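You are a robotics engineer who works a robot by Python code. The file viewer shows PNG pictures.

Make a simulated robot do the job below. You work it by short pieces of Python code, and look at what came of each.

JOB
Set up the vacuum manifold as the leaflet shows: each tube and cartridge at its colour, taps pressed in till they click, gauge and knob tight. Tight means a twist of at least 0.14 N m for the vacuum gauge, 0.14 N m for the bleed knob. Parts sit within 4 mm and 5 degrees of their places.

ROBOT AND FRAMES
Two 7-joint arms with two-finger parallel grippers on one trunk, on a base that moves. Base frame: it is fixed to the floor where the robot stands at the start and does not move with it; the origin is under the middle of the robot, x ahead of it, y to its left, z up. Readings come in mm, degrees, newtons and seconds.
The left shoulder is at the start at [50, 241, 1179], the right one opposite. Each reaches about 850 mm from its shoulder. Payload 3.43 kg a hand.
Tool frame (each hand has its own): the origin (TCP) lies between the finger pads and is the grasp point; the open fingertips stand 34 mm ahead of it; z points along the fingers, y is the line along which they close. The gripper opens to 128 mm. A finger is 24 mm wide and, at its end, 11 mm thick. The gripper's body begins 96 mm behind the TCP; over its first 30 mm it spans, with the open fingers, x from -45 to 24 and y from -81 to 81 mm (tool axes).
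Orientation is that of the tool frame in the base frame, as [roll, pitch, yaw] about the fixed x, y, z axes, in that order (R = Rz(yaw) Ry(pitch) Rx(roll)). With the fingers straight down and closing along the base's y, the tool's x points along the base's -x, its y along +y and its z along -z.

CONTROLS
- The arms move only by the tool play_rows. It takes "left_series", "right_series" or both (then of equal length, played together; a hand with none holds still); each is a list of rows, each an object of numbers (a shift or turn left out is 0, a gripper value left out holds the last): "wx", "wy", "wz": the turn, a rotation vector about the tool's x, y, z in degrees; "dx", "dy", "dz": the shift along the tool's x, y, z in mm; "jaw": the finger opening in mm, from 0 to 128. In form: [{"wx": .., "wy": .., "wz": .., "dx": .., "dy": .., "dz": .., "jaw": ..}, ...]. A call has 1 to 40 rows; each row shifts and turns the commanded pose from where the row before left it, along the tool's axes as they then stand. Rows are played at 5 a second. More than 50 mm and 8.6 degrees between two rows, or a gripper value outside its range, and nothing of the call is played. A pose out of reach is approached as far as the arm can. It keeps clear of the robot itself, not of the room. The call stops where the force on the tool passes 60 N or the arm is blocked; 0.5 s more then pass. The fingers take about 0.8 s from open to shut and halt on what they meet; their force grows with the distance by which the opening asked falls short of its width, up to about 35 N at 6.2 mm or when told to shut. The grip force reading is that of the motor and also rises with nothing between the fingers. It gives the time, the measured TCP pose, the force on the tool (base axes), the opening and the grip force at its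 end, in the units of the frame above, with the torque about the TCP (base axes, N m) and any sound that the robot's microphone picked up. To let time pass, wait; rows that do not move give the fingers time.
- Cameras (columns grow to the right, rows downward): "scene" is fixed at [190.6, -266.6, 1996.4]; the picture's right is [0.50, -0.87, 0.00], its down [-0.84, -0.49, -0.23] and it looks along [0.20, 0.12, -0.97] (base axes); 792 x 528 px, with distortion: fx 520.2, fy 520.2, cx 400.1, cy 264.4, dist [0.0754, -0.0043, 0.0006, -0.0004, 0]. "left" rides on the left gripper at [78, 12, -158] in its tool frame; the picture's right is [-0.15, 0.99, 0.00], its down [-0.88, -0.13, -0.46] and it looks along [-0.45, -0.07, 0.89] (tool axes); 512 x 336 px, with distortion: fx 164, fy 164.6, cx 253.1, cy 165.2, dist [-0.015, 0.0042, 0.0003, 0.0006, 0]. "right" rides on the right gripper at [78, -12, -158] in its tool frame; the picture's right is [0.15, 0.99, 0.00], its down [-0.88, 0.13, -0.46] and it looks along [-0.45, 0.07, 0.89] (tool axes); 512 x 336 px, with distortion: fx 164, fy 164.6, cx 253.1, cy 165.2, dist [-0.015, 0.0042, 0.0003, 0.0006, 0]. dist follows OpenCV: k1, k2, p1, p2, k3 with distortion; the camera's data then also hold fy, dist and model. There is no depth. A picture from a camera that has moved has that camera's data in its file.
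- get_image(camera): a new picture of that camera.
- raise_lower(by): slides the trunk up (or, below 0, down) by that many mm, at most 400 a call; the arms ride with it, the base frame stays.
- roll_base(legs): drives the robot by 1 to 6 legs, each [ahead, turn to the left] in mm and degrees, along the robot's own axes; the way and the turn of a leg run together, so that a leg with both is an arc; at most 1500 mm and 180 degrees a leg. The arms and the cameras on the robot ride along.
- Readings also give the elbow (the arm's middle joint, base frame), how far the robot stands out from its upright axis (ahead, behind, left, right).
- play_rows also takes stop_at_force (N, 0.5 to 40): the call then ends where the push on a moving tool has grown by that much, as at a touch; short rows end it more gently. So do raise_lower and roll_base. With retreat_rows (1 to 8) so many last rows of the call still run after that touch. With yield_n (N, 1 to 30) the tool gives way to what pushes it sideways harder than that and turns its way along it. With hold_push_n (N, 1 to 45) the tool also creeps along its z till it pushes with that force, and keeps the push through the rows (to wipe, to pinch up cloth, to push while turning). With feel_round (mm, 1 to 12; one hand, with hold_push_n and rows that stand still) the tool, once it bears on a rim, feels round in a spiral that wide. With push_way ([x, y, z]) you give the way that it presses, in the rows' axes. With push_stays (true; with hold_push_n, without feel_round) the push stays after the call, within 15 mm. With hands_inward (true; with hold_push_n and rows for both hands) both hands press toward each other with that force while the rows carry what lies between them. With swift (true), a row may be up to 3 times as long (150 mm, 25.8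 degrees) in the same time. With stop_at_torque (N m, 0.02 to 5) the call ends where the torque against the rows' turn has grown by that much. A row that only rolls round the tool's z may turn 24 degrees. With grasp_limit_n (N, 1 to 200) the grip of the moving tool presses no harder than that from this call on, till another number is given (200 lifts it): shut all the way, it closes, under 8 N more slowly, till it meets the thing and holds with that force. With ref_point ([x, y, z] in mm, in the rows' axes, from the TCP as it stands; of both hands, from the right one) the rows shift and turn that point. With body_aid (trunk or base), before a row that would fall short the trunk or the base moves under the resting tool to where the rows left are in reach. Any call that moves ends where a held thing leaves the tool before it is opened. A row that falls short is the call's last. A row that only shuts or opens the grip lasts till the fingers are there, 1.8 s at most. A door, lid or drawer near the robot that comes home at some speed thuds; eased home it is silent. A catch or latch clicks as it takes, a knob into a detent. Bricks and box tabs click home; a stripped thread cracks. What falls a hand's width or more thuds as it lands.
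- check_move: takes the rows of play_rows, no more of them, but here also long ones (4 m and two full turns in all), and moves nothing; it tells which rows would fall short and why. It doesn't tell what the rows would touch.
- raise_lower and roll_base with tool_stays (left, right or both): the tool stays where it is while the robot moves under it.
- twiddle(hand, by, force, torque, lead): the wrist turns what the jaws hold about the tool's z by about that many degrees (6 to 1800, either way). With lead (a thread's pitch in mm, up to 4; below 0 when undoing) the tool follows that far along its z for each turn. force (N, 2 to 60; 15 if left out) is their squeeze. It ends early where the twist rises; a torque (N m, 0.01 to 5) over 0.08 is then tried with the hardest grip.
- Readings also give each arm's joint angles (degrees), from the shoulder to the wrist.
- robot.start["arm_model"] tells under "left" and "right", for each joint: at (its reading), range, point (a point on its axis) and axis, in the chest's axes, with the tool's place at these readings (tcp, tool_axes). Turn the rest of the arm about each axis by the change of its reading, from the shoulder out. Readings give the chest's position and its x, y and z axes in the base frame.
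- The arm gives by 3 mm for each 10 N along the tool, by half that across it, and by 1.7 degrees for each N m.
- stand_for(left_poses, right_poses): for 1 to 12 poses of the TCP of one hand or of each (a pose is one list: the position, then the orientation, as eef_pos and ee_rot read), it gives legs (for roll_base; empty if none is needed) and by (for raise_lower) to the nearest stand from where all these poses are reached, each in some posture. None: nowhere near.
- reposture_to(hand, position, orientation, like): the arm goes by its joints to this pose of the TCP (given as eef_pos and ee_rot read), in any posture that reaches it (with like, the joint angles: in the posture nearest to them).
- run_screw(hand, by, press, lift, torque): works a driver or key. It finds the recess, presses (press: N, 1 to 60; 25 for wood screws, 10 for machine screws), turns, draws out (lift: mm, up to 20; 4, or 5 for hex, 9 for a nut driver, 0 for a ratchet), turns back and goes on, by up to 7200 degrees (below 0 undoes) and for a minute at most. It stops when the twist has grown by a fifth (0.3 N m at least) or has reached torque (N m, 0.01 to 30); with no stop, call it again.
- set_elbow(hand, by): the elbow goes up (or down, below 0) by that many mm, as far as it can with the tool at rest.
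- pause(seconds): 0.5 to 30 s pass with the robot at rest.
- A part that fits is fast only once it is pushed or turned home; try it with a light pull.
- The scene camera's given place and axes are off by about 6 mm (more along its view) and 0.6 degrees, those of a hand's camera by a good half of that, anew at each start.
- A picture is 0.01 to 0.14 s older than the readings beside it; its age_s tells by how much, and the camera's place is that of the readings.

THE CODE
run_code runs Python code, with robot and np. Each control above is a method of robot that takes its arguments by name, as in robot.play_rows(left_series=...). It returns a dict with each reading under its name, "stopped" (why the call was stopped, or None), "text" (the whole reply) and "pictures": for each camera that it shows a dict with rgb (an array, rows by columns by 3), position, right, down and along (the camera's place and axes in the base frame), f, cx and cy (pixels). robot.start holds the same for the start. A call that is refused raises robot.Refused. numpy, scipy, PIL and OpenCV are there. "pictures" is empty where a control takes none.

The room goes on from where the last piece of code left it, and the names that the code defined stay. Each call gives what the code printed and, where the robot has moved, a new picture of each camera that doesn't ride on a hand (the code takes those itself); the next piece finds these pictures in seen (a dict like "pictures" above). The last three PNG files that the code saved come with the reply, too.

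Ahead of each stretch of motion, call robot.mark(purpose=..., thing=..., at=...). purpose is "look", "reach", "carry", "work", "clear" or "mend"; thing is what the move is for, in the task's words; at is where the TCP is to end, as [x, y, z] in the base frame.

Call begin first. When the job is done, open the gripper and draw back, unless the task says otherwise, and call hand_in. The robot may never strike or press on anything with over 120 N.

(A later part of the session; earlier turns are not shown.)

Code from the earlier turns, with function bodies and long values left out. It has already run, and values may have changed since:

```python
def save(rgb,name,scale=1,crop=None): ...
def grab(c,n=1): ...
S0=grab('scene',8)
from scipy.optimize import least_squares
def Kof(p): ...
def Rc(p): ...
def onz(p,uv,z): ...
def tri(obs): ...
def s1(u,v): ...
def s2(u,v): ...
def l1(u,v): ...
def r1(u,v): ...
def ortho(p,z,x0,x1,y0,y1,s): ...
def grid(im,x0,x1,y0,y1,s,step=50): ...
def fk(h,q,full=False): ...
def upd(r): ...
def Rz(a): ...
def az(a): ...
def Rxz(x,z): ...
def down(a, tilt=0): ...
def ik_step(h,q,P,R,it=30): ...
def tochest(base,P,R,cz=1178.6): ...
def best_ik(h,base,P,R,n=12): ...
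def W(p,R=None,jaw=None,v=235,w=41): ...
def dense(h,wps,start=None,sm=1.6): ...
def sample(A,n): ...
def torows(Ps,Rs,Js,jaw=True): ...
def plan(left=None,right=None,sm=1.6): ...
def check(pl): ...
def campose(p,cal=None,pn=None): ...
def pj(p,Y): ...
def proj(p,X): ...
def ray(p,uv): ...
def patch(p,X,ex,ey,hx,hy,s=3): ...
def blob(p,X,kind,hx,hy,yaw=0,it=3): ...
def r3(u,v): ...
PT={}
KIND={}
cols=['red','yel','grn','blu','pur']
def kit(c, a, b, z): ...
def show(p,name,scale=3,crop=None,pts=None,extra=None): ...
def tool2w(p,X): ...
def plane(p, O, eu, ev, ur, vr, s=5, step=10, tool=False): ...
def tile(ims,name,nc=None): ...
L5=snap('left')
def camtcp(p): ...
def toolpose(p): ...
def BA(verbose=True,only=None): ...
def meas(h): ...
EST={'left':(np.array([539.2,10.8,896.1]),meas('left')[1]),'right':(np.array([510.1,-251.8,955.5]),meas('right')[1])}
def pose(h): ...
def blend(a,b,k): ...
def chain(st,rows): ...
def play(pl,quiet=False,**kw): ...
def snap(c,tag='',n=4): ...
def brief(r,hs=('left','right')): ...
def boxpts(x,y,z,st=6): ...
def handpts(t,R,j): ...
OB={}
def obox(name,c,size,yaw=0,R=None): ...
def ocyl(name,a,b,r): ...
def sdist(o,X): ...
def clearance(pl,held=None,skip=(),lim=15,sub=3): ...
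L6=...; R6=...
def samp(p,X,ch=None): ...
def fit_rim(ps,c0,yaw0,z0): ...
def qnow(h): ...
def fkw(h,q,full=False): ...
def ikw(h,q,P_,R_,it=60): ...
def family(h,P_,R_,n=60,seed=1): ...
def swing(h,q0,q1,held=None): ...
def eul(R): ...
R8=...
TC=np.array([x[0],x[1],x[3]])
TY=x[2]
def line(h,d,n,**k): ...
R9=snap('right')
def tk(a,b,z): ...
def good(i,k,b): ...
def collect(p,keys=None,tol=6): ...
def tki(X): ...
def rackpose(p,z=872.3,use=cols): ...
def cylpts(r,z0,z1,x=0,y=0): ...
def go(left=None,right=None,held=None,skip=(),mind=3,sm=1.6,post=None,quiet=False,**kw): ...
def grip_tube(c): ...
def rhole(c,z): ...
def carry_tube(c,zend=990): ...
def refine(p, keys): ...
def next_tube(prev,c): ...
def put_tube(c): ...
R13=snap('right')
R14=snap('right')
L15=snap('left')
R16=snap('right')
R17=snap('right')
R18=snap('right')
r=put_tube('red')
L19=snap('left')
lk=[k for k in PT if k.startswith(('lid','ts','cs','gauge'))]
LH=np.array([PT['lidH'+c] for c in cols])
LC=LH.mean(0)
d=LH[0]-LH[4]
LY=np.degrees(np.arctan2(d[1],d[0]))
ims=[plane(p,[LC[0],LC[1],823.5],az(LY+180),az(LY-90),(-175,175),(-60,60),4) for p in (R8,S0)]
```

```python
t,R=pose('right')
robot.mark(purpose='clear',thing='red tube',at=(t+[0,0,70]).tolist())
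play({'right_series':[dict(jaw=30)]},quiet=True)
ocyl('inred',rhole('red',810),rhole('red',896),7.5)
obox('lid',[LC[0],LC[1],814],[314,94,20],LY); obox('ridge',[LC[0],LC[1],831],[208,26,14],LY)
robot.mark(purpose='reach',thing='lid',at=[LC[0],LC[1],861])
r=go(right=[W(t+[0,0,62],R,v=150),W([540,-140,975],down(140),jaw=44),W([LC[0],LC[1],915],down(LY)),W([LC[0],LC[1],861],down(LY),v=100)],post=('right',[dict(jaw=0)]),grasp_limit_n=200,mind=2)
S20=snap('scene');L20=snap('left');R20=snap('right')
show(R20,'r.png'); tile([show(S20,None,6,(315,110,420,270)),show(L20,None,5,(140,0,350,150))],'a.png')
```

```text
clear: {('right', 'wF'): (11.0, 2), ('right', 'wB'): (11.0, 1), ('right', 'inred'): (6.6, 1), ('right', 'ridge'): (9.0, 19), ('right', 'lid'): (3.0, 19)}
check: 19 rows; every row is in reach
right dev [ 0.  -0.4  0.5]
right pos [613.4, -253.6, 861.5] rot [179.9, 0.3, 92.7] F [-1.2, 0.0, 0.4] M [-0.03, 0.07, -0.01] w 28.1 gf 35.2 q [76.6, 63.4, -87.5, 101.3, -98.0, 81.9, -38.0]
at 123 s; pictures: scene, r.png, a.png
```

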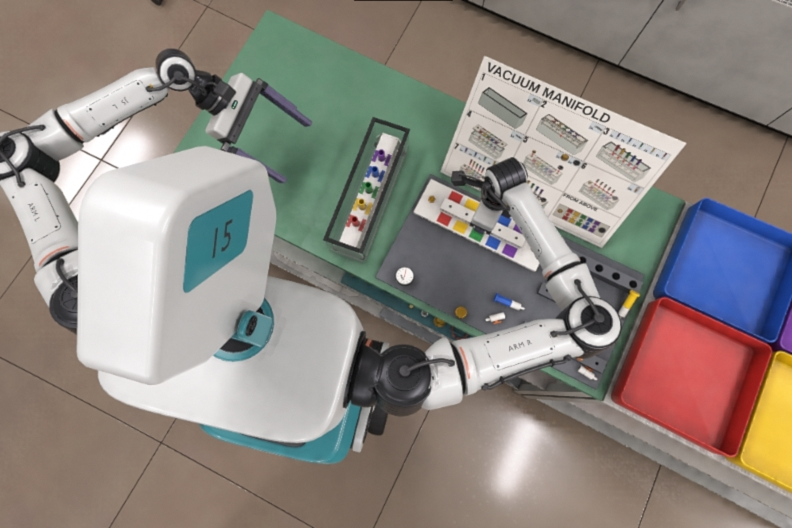

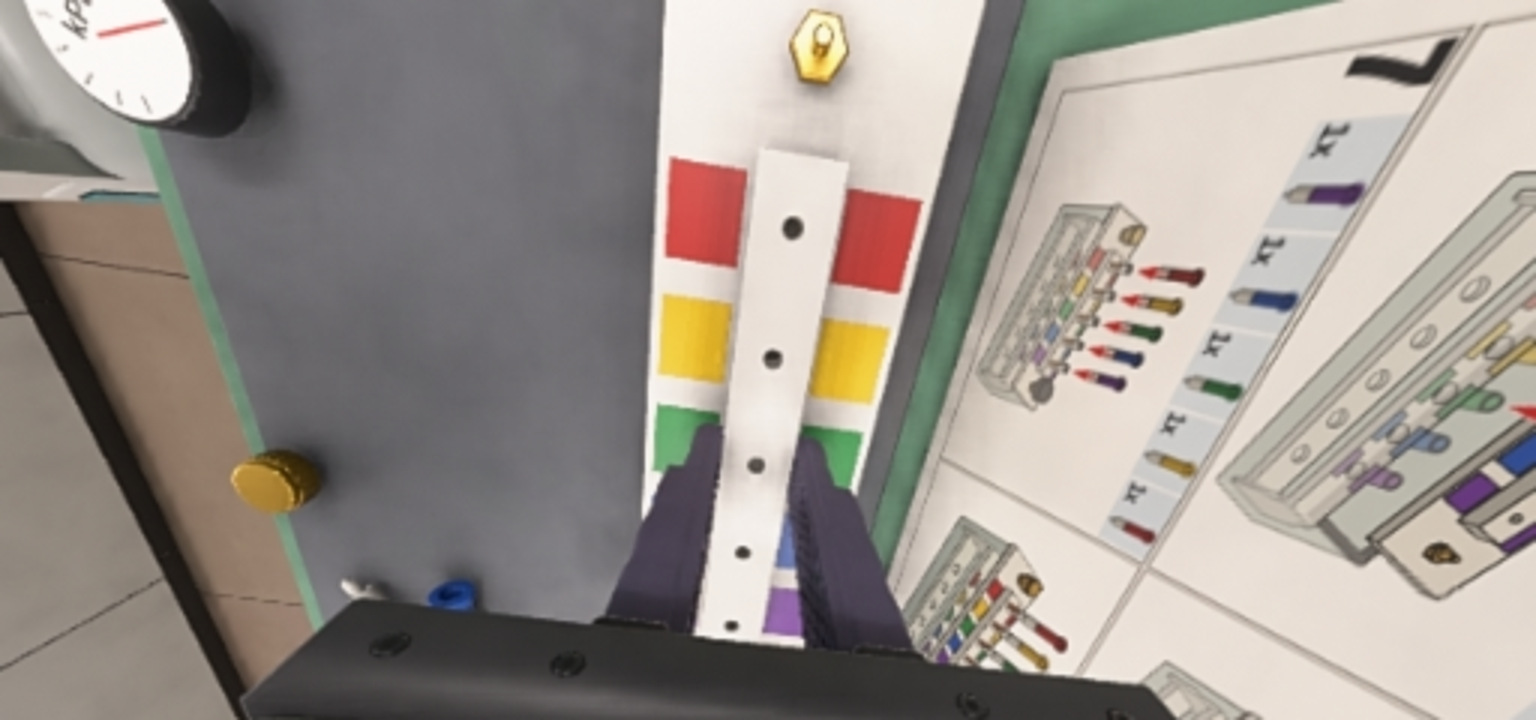

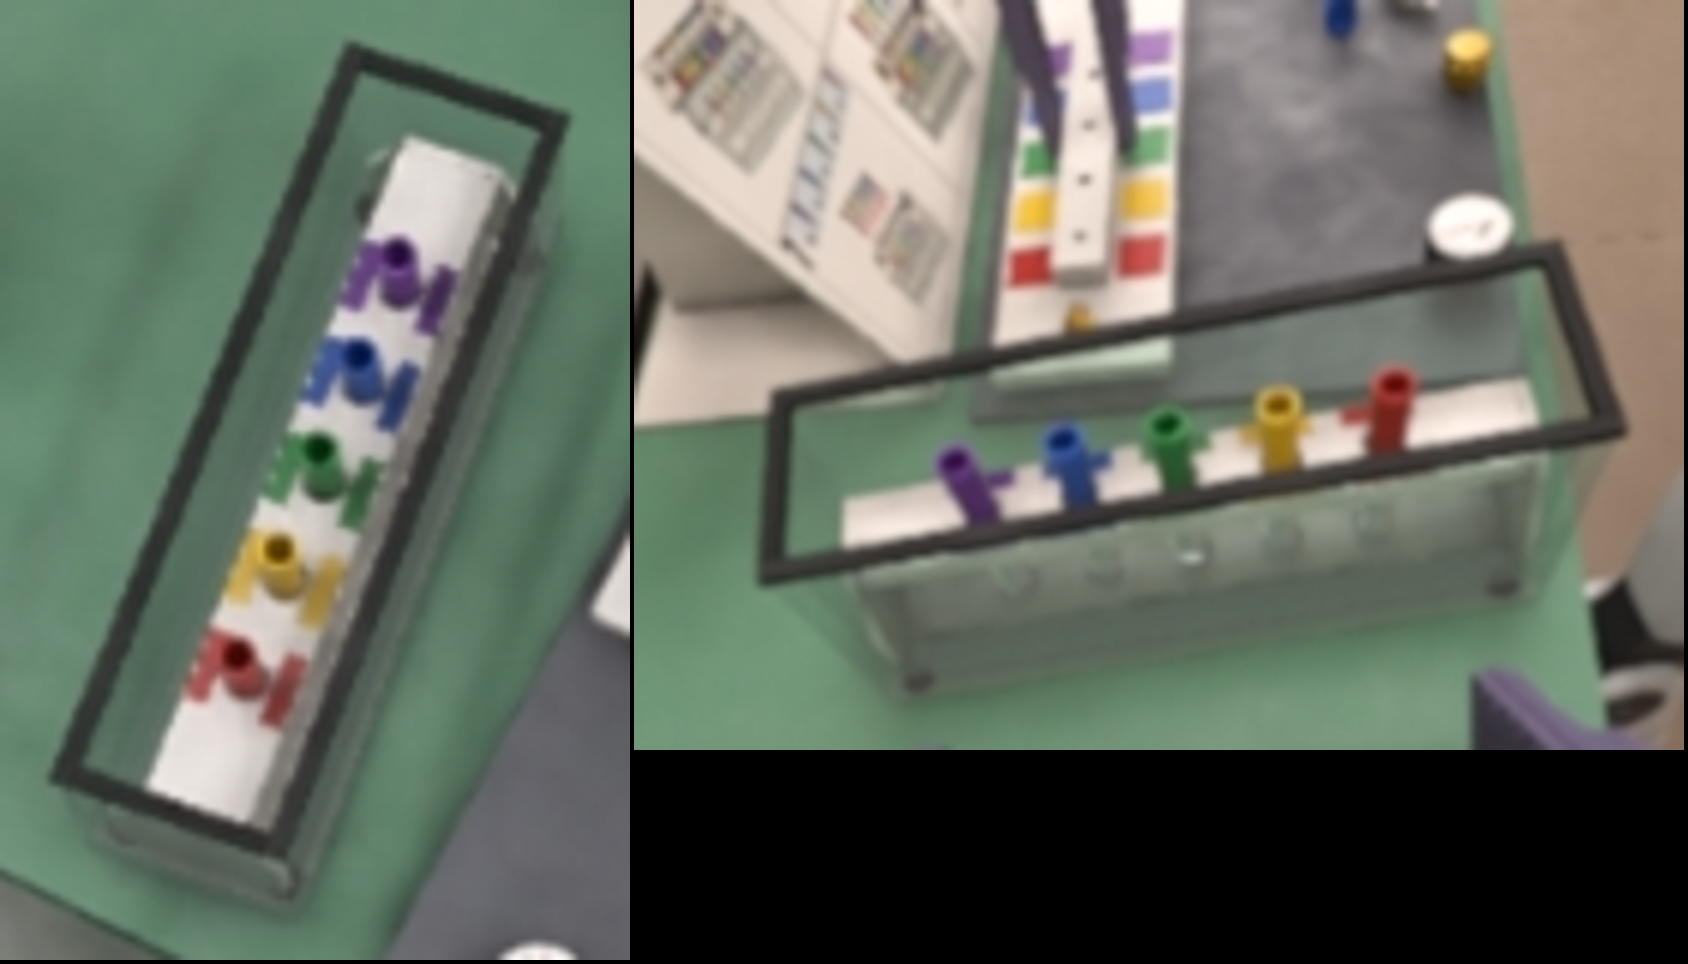

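```python
x=fit_rim([S20,L20],TC,TY,902.5); print(np.round(x,2).tolist()); TC=np.array([x[0],x[1],x[3]]);TY=x[2];PSI=TY+180
for c in cols:
    bs=[(p,blob(p,rhole(c,896),'dark',7,7,PSI)) for p in (S20,L20)]
    X,e=tri([(p,b['uv']) for p,b in bs]); print(c,tki(X),e)
def w2tool(p,X):
    O=tool2w(p,[0,0,0]); A=tool2w(p,np.eye(3))-O; return (np.array(X)-O)@A.T
def inhand_holes(p,z0=23.4):
    uv=[];loc=[]
    for i in range(5):
        X=tool2w(p,[(2-i)*42,0,z0]); b=blob(p,X,'dark',8,8,0)
        if b and not b['touch']: uv.append(b['uv']);loc.append((2-i)*42.)
    uv=np.array(uv);loc=np.array(loc)
    def f(x):
        d=np.array([1,x[3],x[4]]); return np.r_[((proj(p,tool2w(p,x[:3]+loc[:,None]*d))-uv)/.1).ravel(),x[4]/.01]
    s=least_squares(f,[0,0,z0,0,0]); return np.round(s.x,3).tolist(),len(loc),np.round(s.fun,1)
print(inhand_holes(R20)); print(w2tool(R20,LC))
HL=boxpts((-157,157),(-47,47),(37,58),12)
t,R=pose('right'); OB.pop('lid');OB.pop('ridge')
Rn=Rz(PSI-LY)@R; tgt=np.array([TC[0],TC[1],974.])
robot.mark(purpose='carry',thing='lid',at=[TC[0],TC[1],951])
pl=plan(right=[W(t+[-.5,2.5,5],R,v=25),W(t+[-4,8,40],R,v=110),W([575,-210,990],Rz(14)@R),W([535,-70,992],Rz(62)@R),W(tgt+[0,0,14],Rn),W(tgt,Rn,v=80)],sm=2)
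o=clearance(pl,held={'right':HL},skip=['mat','table'],lim=40); c=check(pl)
```

```text
[541.23, 10.31, 10.24, 902.29]
red [ 86.4  -0.2 895.7] [array([-0.,  0.]), array([-0., -0.])]
yel [ 42.7  -0.2 896. ] [array([ 0., -0.]), array([0., 0.])]
grn [  0.4  -0.4 896. ] [array([ 0.1, -0.1]), array([0.2, 0. ])]
blu [-39.7  -1.3 896.6] [array([ 0.1, -0.1]), array([0.2, 0. ])]
pur [-83.1  -1.  896.2] [array([-0.,  0.]), array([-0., -0.])]
([0.176, 0.05, 23.703, -0.001, -0.003], 5, array([ 0.4, -0.1, -0.7,  0.6,  0.1, -0.9,  0.1,  0.4,  0.1,  0.1, -0.3]))
[ 0.4 -0.2 23.5]
clear: {('right', 'leaf'): (33.7, 1), ('right', 'cs'): (29.6, 1), ('right', 'us'): (24.7, 1), ('right', 'wF'): (13.4, 19), ('right', 'inyel'): (19.9, 19), ('right', 'wR'): (13.3, 19), ('right', 'inred'): (19.9, 19), ('right', 'wB'): (13.4, 19), ('right', 'ingrn'): (20.0, 19), ('right', 'wP'): (13.8, 19), ('right', 'inblu'): (20.1, 19), ('right', 'inpur'): (20.1, 19)}
check: 19 rows; every row is in reach
at 123 s; pictures: scene
```

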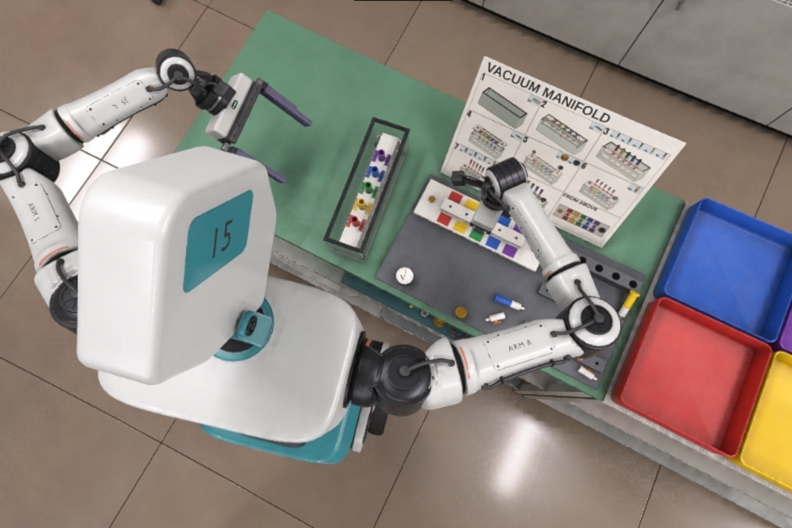

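```python
r=play(pl)
S21=snap('scene');L21=snap('left');R21=snap('right')
print(inhand_holes(R21))
print(refine(R21,['gauge']),tki(tool2w(R21,[0,0,0])),tki(EST['right'][0]))
show(R21,'r.png'); tile([show(L21,None,6,(140,0,360,150))],'a.png')
for p in (L21,S21):
    for i in range(5):
        X=tool2w(R21,[(2-i)*42+.2,0,23.7]); b=blob(p,X,'dark',8,8,0)
        if b and not b['touch'] and b['con']>25: print(p['cam'],i,tki(b['X']),tki(X))
```

```text
right dev [  17.1 -163.    18.4]
right pos [558.3, -152.7, 992.4] rot [179.9, 0.4, 126.2] F [0.1, 0.0, 0.7] M [0.0, 0.02, -0.01] w 0.0 gf 27.4 q [89.4, 52.3, -80.2, 111.8, -87.3, 98.9, -50.3]
  > stopped in row 11 (right hand): the held thing left the tool; the commanded pose is now the measured one
Traceback (most recent call last):
  File "code48", line 4, in <module>
    print(inhand_holes(R21))
          ~~~~~~~~~~~~^^^^^
  File "code47", line 16, in inhand_holes
    s=least_squares(f,[0,0,z0,0,0]); return np.round(s.x,3).tolist(),len(loc),np.round(s.fun,1)
  File "code47", line 15, in f
    d=np.array([1,x[3],x[4]]); return np.r_[((proj(p,tool2w(p,x[:3]+loc[:,None]*d))-uv)/.1).ravel(),x[4]/.01]
                                              ~~~~~~~~~~~~~~~~~~~~~~~~~~~~~~~~~~~~~^~~
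ValueError: operands could not be broadcast together with shapes (0,2) (0,)
at 125 s; pictures: scene
```

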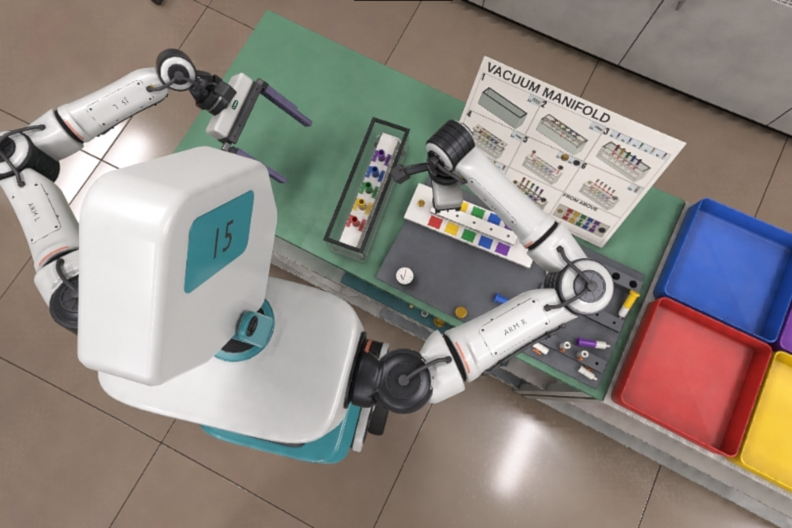

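```python
print(r['text'])
show(R21,'r.png'); show(S21,'s.png',4.5,(370,150,670,400)); show(L21,'l.png',6,(160,0,360,150))
```

```text
time: 125.4
left_eef_pos: [505.7, 189.5, 975.5]
left_ee_rot: [-179.6, -44.9, -80.7]
left_force: [0.3, -0.2, -0.2]
left_moment: [0.02, 0.0, 0.02]
left_width: 127.9
left_gripper_force: 0.1
left_joint angles: [77.3, 51.4, -79.4, 95.5, -59.7, 66.0, -61.5]
left_elbow: [198.9, 473.9, 1136.9]
right_eef_pos: [558.3, -152.7, 992.4]
right_ee_rot: [179.9, 0.4, 126.2]
right_force: [0.1, 0.0, 0.7]
right_moment: [0.0, 0.02, -0.01]
right_width: 0.0
right_gripper_force: 27.4
right_joint angles: [89.4, 52.3, -80.2, 111.8, -87.3, 98.9, -50.3]
right_elbow: [464.1, -434.9, 1182.9]
right joints allow a turn about the tool's z of: [220.0, -120.0]
trunk travel left (down, up): [-351.0, 50.0]
robot x, y, heading: [86.8, -50.6, 16.2]
stands out: [558.0, 280.0, 538.0, 539.0]
chest position: [88.1, -50.4, 1180.7]
chest axes: [[0.9599, 0.2805, 0.0], [-0.2805, 0.9599, -0.0001], [0.0, 0.0001, 1.0]]
stops so far: 1
stopped in row 11 (right hand): the held thing left the tool; the commanded pose is now the measured one
at 125 s; pictures: r.png, s.png, l.png
```

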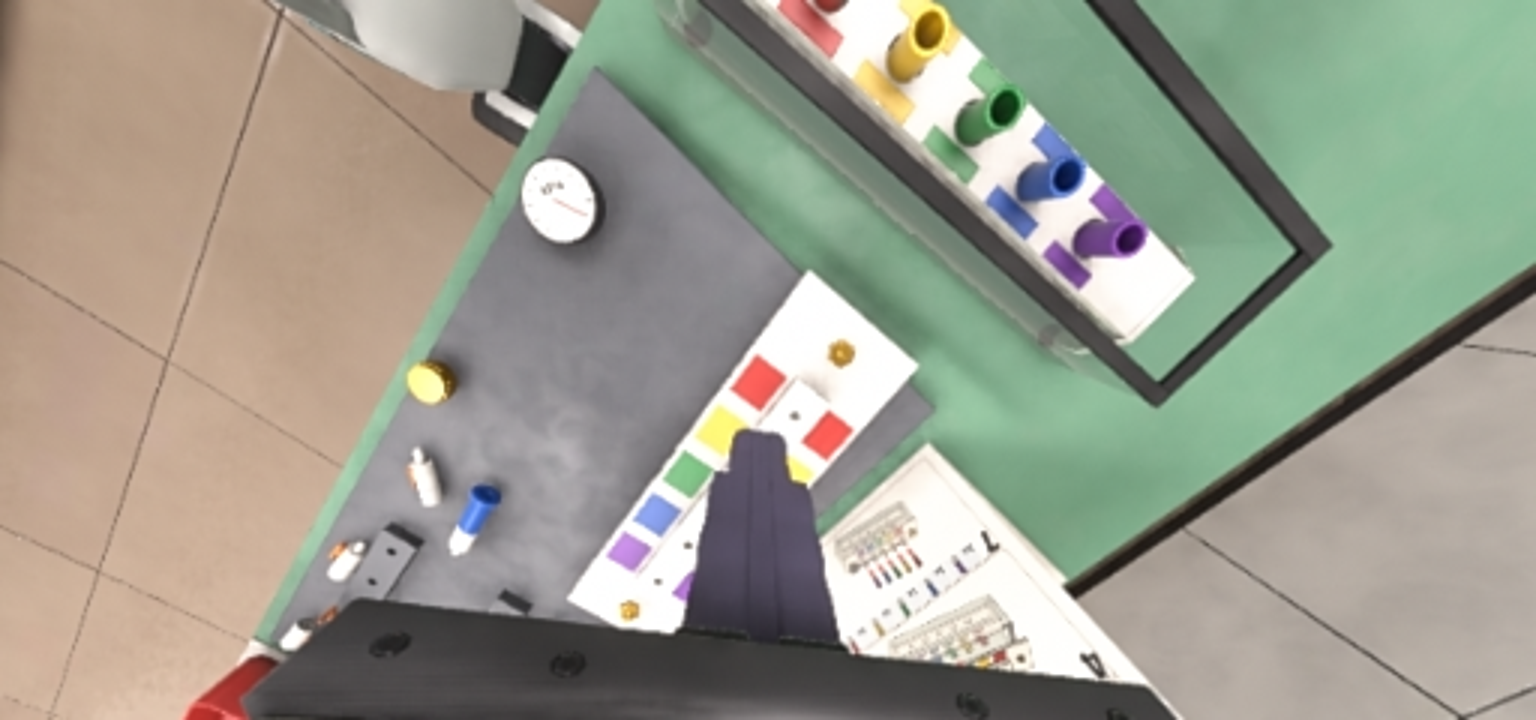

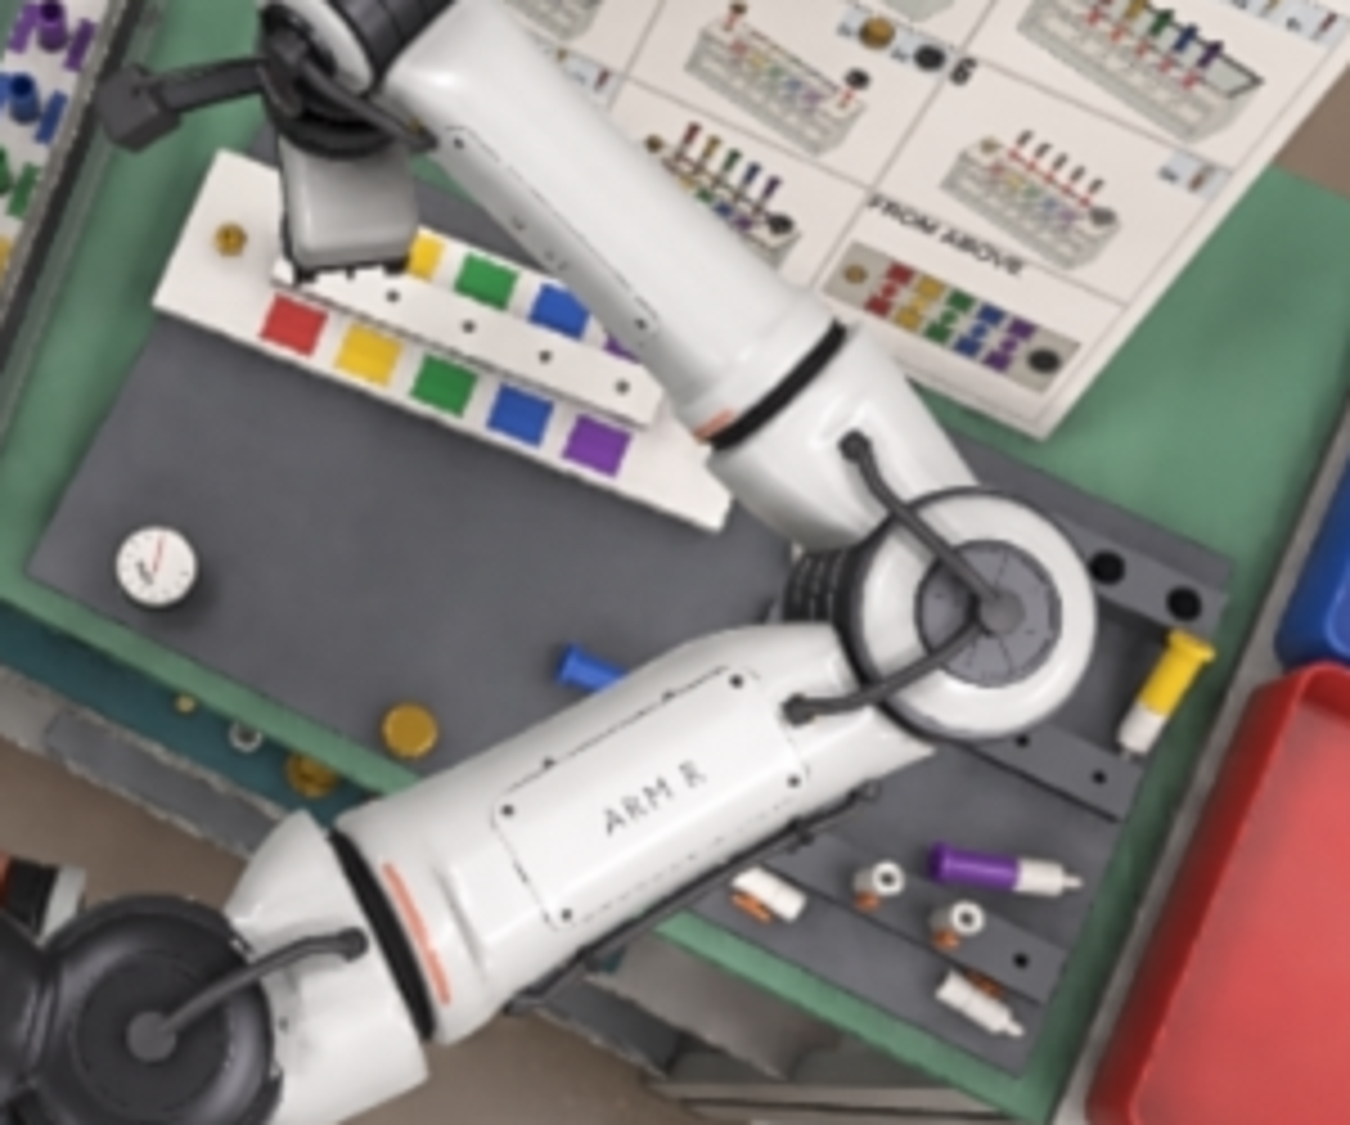

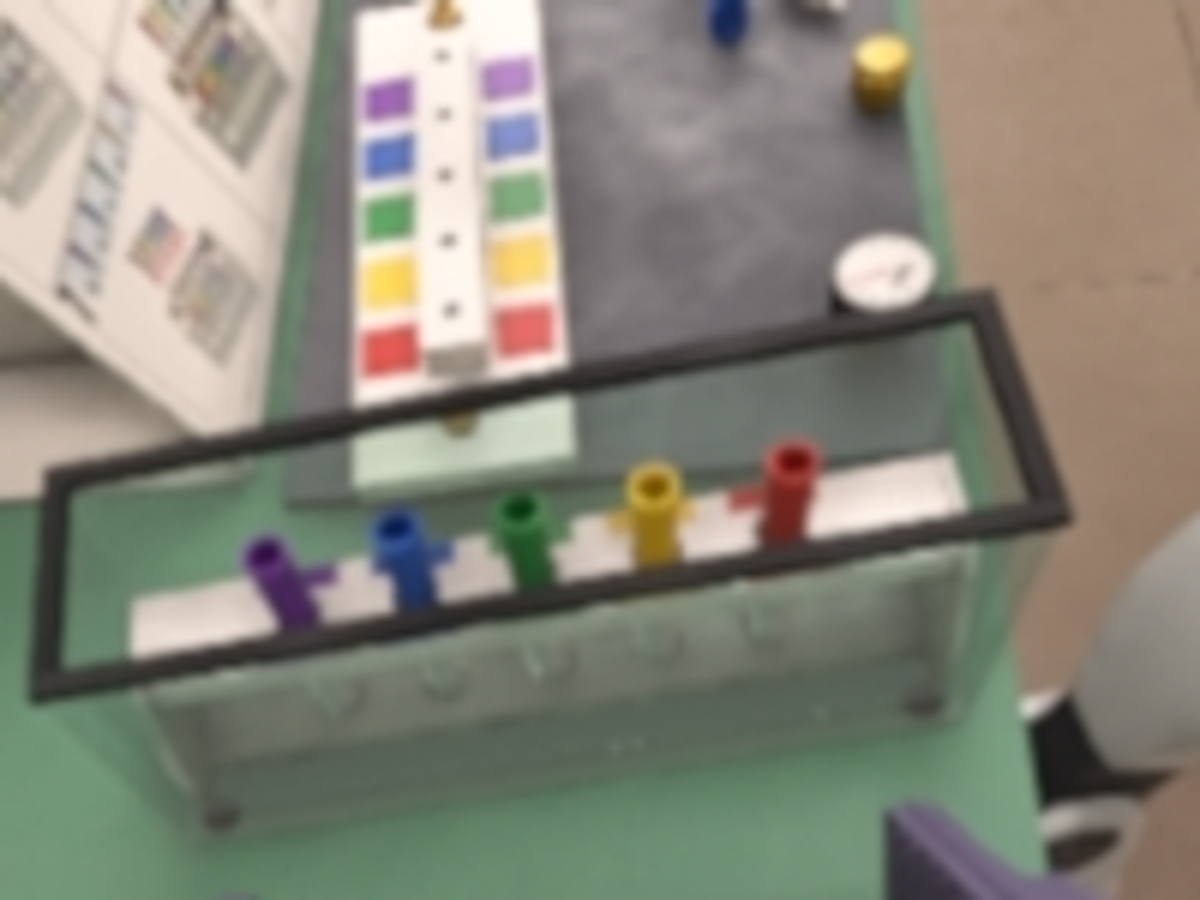

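```python
for k in list(KIND):
    if k.startswith(('lid','tube','rack','foot')): KIND.pop(k)
def fit_lid(ps,c0,yaw0,fixz=None,tol=5,it=2,show_=False):
    x=np.r_[c0,yaw0]
    for _ in range(it):
        ob=[]
        for p in ps:
            for i in range(5):
                X=x[:3]+az(x[3])*(2-i)*42; uv=proj(p,X)[0]
                if not(4<uv[0]<p['rgb'].shape[1]-4 and 4<uv[1]<p['rgb'].shape[0]-4): continue
                b=blob(p,X,'dark',9,9,x[3])
                if b and not b['touch'] and b['con']>25 and 18<b['area']<80 and np.linalg.norm(b['X']-X)<tol: ob.append((p,(2-i)*42,b['uv']))
        def f(y): return np.r_[np.concatenate([(proj(p,y[:3]+az(y[3])*a)[0]-uv)/.2 for p,a,uv in ob]),(y[2]-(c0[2] if fixz is None else fixz))/(10 if fixz is None else .05)]
        s=least_squares(f,x,loss='soft_l1',f_scale=2); x=s.x
    print('lid fit',np.round(x,2).tolist(),[(p['cam'][0],a) for p,a,_ in ob],'rms',round(float(np.sqrt(np.mean(s.fun**2)))*.2,2))
    return x
g=onz(S21,(370+469/4.5-.5,150+326/4.5-.5),838); p5=onz(S21,(370+622/4.5-.5,150+386/4.5-.5),838); d=g-p5
x=fit_lid([S21,L21,R21],g,np.degrees(np.arctan2(d[1],d[0])))
LC=x[:3].copy();LY=x[3]
obox('lid',[LC[0],LC[1],814],[314,94,20],LY); obox('ridge',[LC[0],LC[1],831],[208,26,14],LY)
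robot.mark(purpose='mend',thing='lid',at=[LC[0],LC[1],842])
r=go(right=[W([LC[0],LC[1],905],down(LY),jaw=112),W([LC[0],LC[1],842],down(LY),v=90)],mind=2)
R22=snap('right');L22=snap('left'); show(R22,'r.png')
print(inhand_holes(R22,4))
```

```text
lid fit [602.59, -235.37, 838.29, 97.16] [('s', 42), ('s', 0), ('s', -42), ('s', -84), ('l', 84), ('l', 42), ('l', 0), ('l', -42), ('l', -84), ('r', 84), ('r', -42), ('r', -84)] rms 0.13
clear: {('right', 'lid'): (9.0, 8), ('right', 'mat'): (3.0, 9), ('right', 'table'): (8.0, 9)}
check: 9 rows; every row is in reach
right dev [ 0.5 -0.5  0.6]
right pos [603.1, -235.9, 842.6] rot [179.9, -0.3, 97.2] F [-0.1, -0.5, 0.1] M [0.02, -0.01, 0.02] w 111.9 gf 0.1 q [72.4, 61.5, -86.2, 102.3, -100.6, 80.3, -39.5]
([0.687, -0.35, 3.926, 0.007, 0.035], 5, array([ 1.4,  0.7, -0.9, -1.3, -1.1, -1.8, -2.2,  5.6,  2.8, -3.2,  3.5]))
at 127 s; pictures: scene, r.png
```

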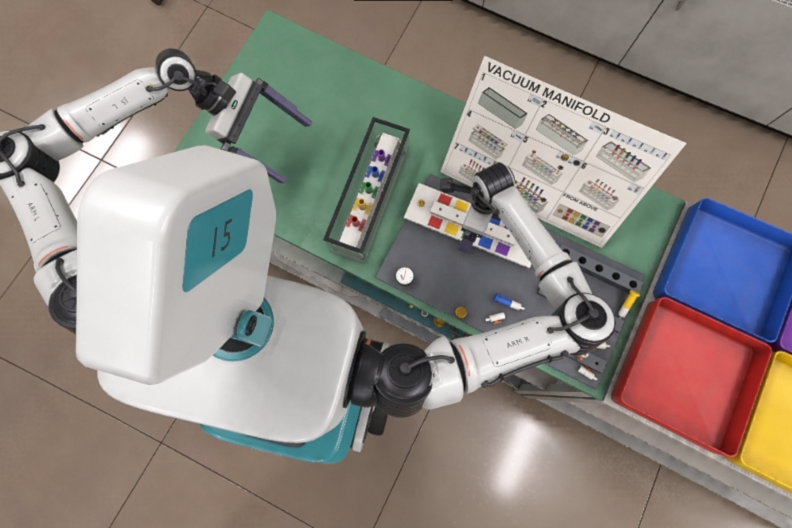

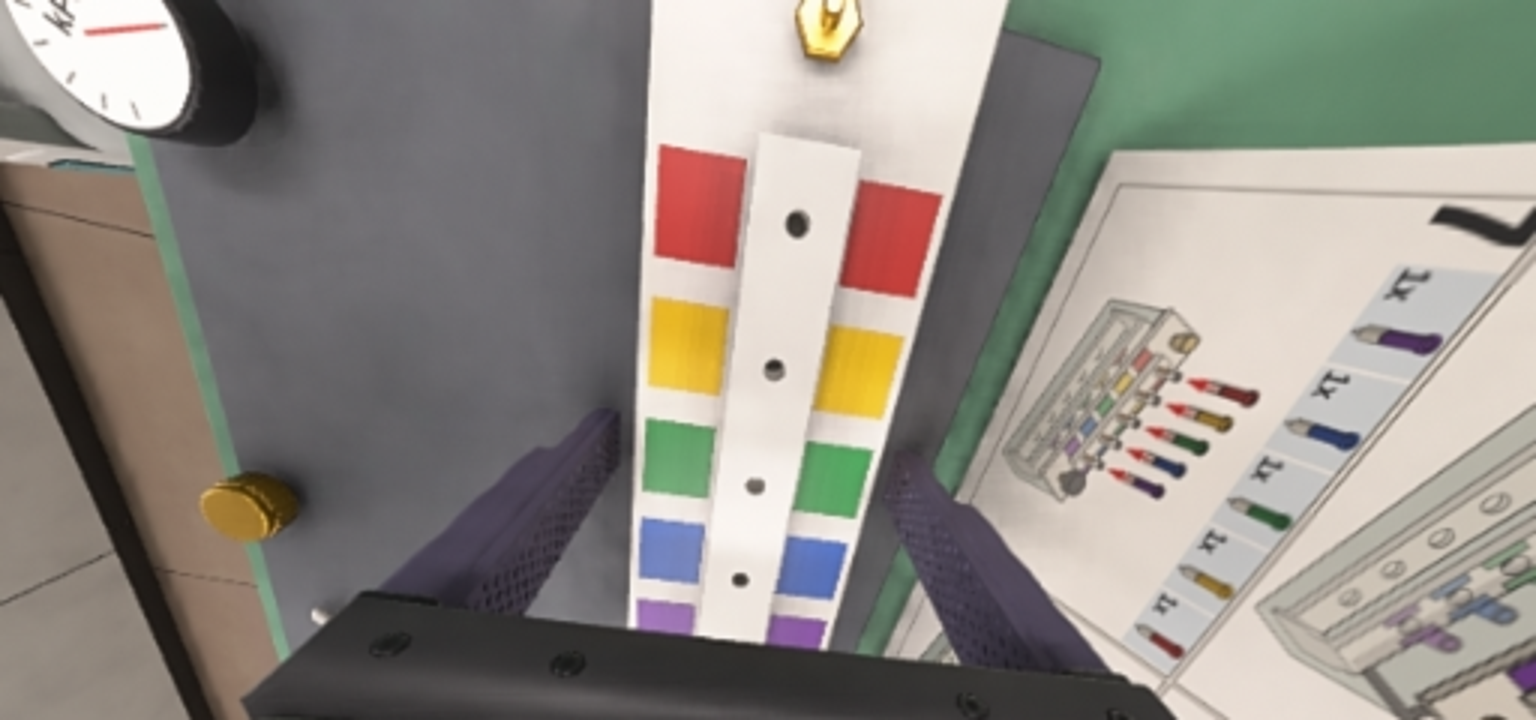

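```python
def inhand_holes(p,z0=4,use=range(4)):
    uv=[];loc=[]
    for i in use:
        X=tool2w(p,[(2-i)*42,0,z0]); b=blob(p,X,'dark',9,9,0)
        if b and not b['touch']: uv.append(b['uv']);loc.append((2-i)*42.)
    uv=np.array(uv);loc=np.array(loc)
    def f(x):
        d=np.array([1,x[3],x[4]]); return np.r_[((proj(p,tool2w(p,x[:3]+loc[:,None]*d))-uv)/.1).ravel(),x[4]/.02]
    s=least_squares(f,[0,0,z0,0,0]); return np.round(s.x,3).tolist(),len(loc),np.round(s.fun,1)
print(inhand_holes(R22))
robot.mark(purpose='mend',thing='lid',at=[LC[0],LC[1],857])
r=play({'right_series':[dict(jaw=0)]})
r=play({'right_series':[dict(dz=-2),dict(dz=-4),dict(dz=-5),dict(dz=-4),{},{},{}]})
R23=snap('right'); print(inhand_holes(R23)); show(R23,'r.png')
```

```text
([0.664, -0.221, 3.975, 0.003, 0.011], 4, array([ 0.6, -0.3, -1. ,  1.1,  0.1, -1.5,  0.4,  0.6,  0.5]))
right dev [ 0.2 -0.4  0.6]
right pos [603.0, -235.9, 842.6] rot [179.9, -0.3, 97.2] F [0.3, 0.9, 0.4] M [-0.05, 0.09, 0.02] w 93.8 gf 35.2 q [72.4, 61.5, -86.2, 102.4, -100.7, 80.3, -39.4]
  > left_mean force: [0.14, -0.14, -0.01]
  > right_mean force: [0.23, -0.07, 0.17]
right dev [ 1.2 -0.8 -0.4]
right pos [604.1, -236.5, 856.8] rot [179.9, -0.3, 97.1] F [-0.1, 0.0, -4.7] M [0.0, -0.02, 0.0] w 93.8 gf 35.6 q [76.3, 62.0, -88.2, 103.4, -98.5, 81.5, -39.1]
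  > left_mean force: [0.11, 0.1, -0.21]
  > right_mean force: [-0.24, -0.2, -4.3]
([0.779, 0.088, 3.733, 0.001, 0.008], 4, array([ 0.3, -0.3, -0.5,  1.1, -0.1, -1.3,  0.3,  0.5,  0.4]))
at 130 s; pictures: scene, r.png
```

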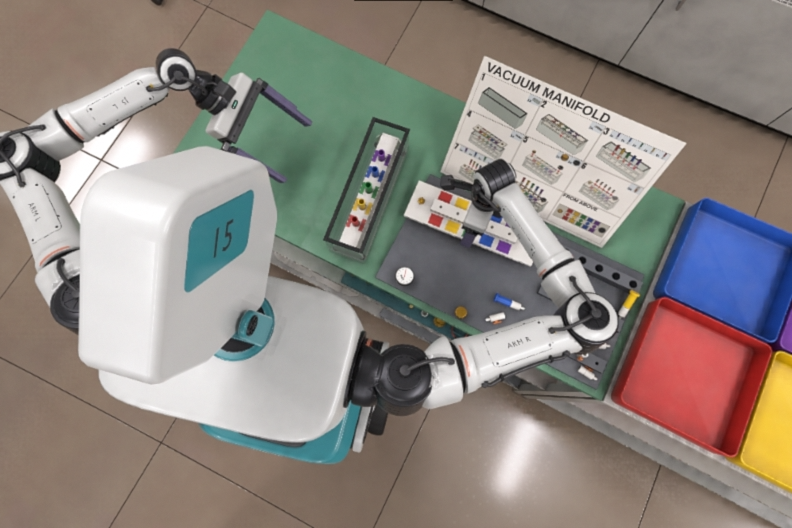

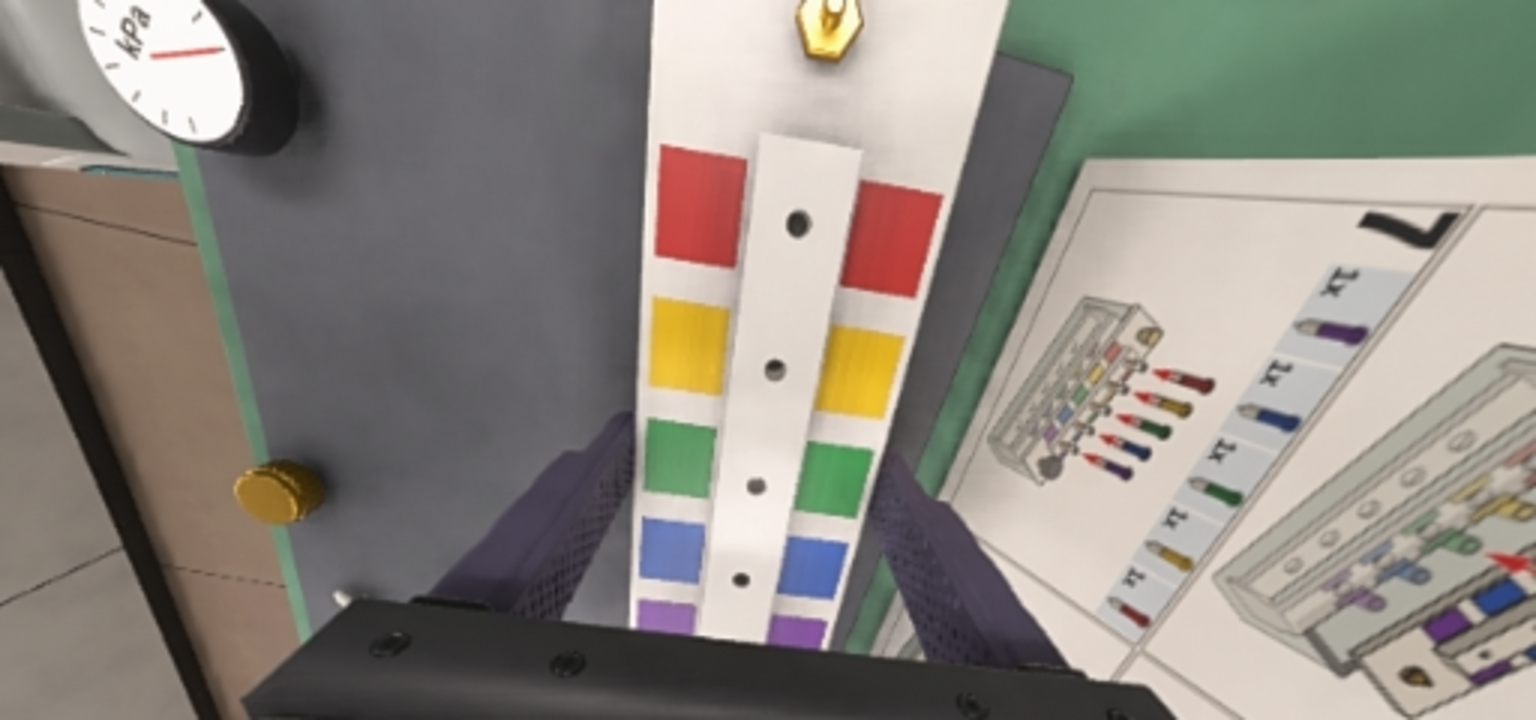

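```python
HL=boxpts((-157,157),(-47,47),(18,38),12)
t,R=pose('right'); OB.pop('lid');OB.pop('ridge')
Rn=Rz(PSI-LY)@R; tgt=np.array([TC[0],TC[1],953.])-Rn@[.7,0,0]
robot.mark(purpose='carry',thing='lid',at=[TC[0],TC[1],932])
r=go(right=[W([585,-222,962],Rz(6)@R,v=130),W([540,-80,966],Rz(56)@R,v=160,w=33),W(tgt+[0,0,12],Rn,v=160,w=33),W(tgt,Rn,v=60)],sm=2.5,held={'right':HL},mind=6)
S24=snap('scene');L24=snap('left');R24=snap('right')
print(inhand_holes(R24))
print(refine(R24,['gauge']),tki(tool2w(R24,[0,0,0])),tki(EST['right'][0]))
show(R24,'r.png'); tile([show(L24,None,6,(140,0,360,150))],'a.png')
x=fit_lid([S24,L24],tool2w(R24,[0.7,0,3.8]),PSI); print(tki(x[:3]),x[3]-PSI)
```

```text
clear: {('right', 'wF'): (12.3, 21), ('right', 'wB'): (12.3, 21), ('right', 'wP'): (12.2, 21), ('right', 'wR'): (12.9, 21)}
check: 21 rows; every row is in reach
right dev [-0.5  0.7 -0.1]
right pos [541.4, 11.1, 952.9] rot [-179.9, -0.2, -169.8] F [-0.4, -0.4, -4.9] M [0.02, 0.01, -0.01] w 93.8 gf 34.9 q [87.2, 23.6, -84.5, 95.9, -91.9, 94.7, -101.8]
([0.764, 0.105, 3.573, 0.002, -0.0], 4, array([ 0.3, -0.2, -0.4,  1. , -0.1, -1.3,  0.2,  0.6, -0. ]))
0 [  0.4   1.  952.5] [ -0.7   0.  953. ]
lid fit [539.85, 9.59, 948.1, 190.12] [('s', 84), ('s', 42), ('s', 0), ('l', 84), ('l', 42), ('l', -42), ('l', -84)] rms 0.06
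[  1.5  -0.5 948.1] -0.1178473251619323
at 135 s; pictures: scene, r.png, a.png
```

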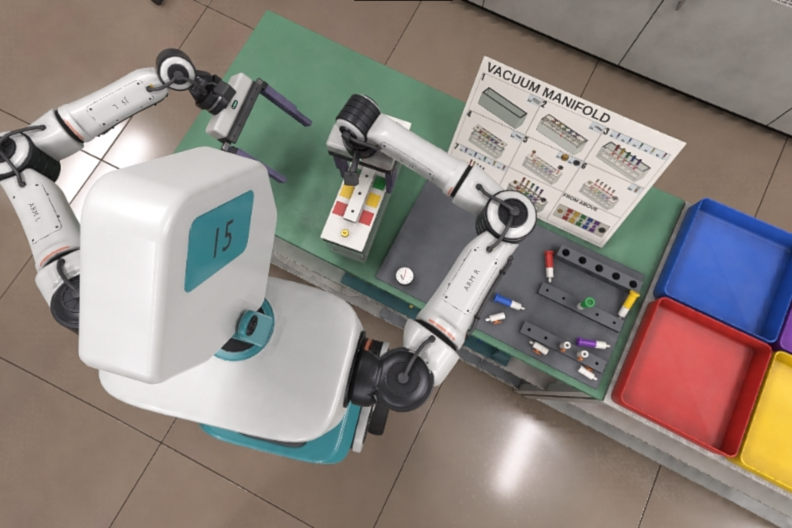

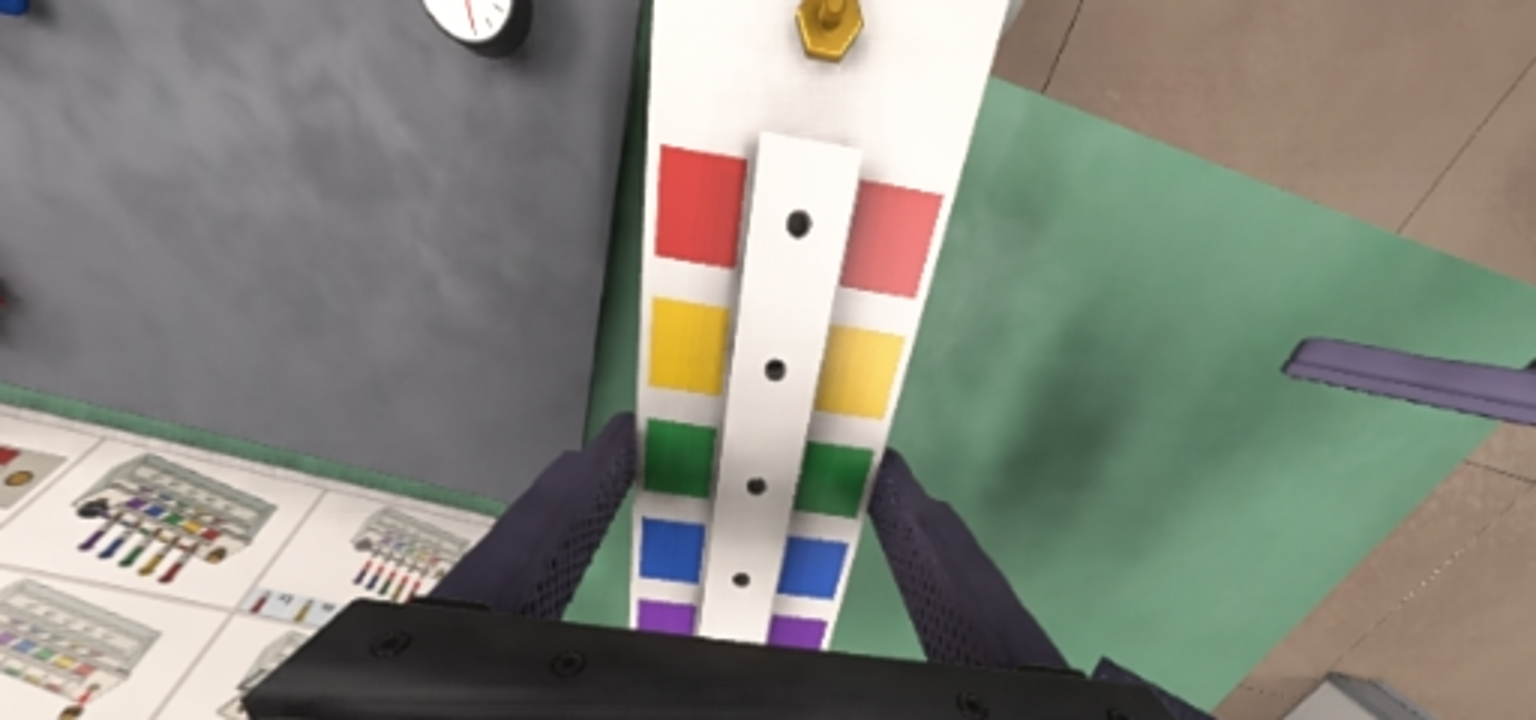

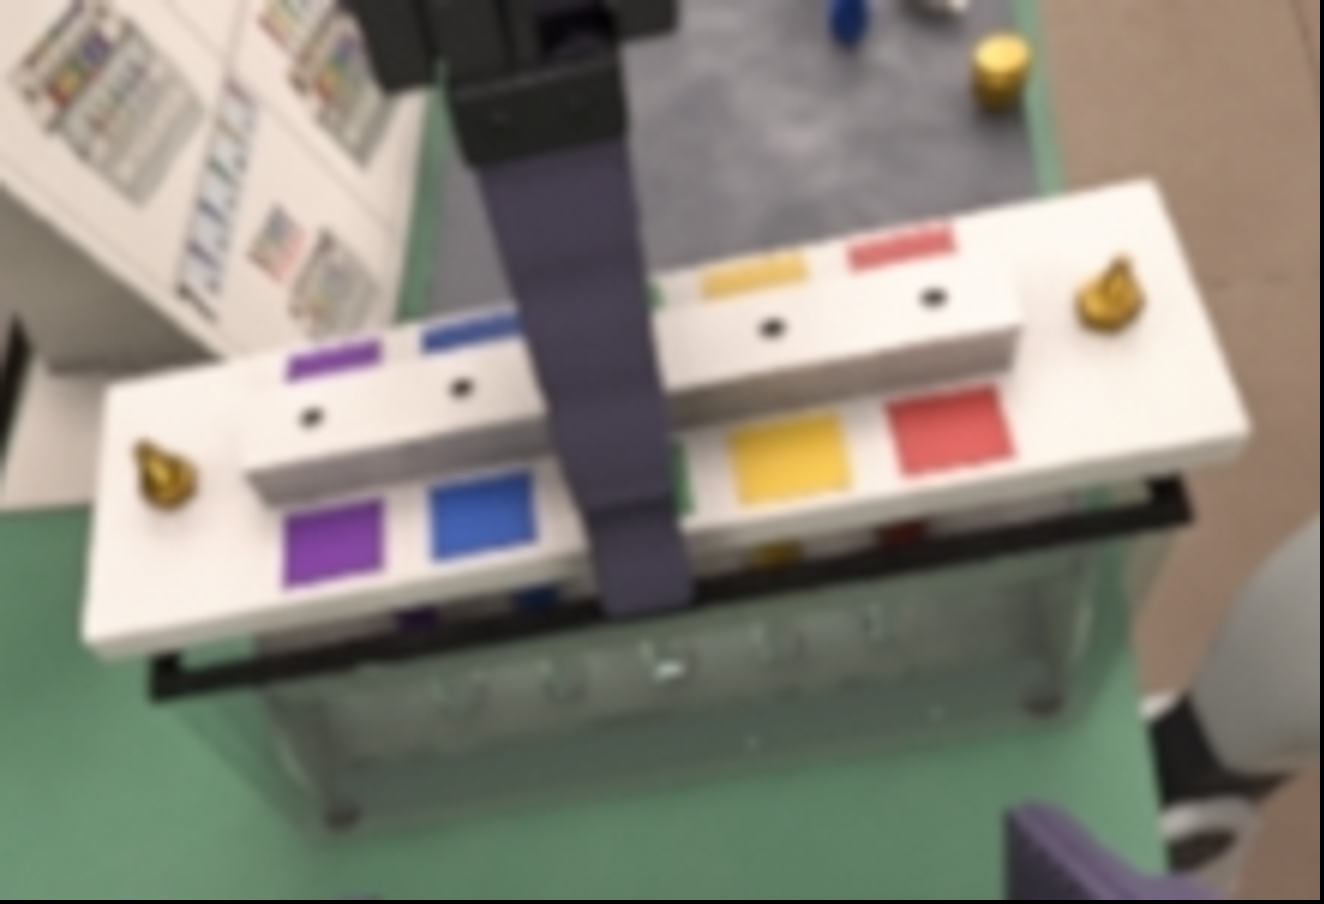

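```python
rows=line('right',az(PSI)*-1.1+az(PSI-90)*.1+[0,0,-4],1)+line('right',[0,0,-24],8)
r=play({'right_series':rows},stop_at_force=9)
S25=snap('scene');L25=snap('left');R25=snap('right')
print(inhand_holes(R25))
x=fit_lid([S25,L25],tool2w(R25,[0.7,0,3.8]),PSI); print(tki(x[:3]),x[3]-PSI)
tile([show(L25,None,6,(140,0,360,150))],'a.png')
```

```text
right dev [-1.1 -0.3  7.9]
right pos [541.9, 10.4, 932.9] rot [-179.9, -0.2, -169.8] F [-0.2, -0.5, -1.9] M [0.05, -0.01, 0.01] w 93.8 gf 35.0 q [85.5, 23.5, -85.7, 95.5, -93.7, 93.0, -102.2]
  > stopped in row 9 (right hand): the force on the tool changed by as much as was asked; the commanded pose now lies on the row's line, as far along as the tool got
([0.76, 0.112, 3.694, 0.002, 0.002], 4, array([ 0.2, -0.2, -0.6,  0.8,  0.5, -1. , -0.2,  0.4,  0.1]))
lid fit [541.68, 10.13, 929.35, 190.18] [('s', 84), ('s', 42), ('s', 0), ('l', 84), ('l', 42), ('l', -42), ('l', -84)] rms 0.05
[ -0.4  -0.3 929.4] -0.05344705820934337
at 137 s; pictures: scene, a.png
```

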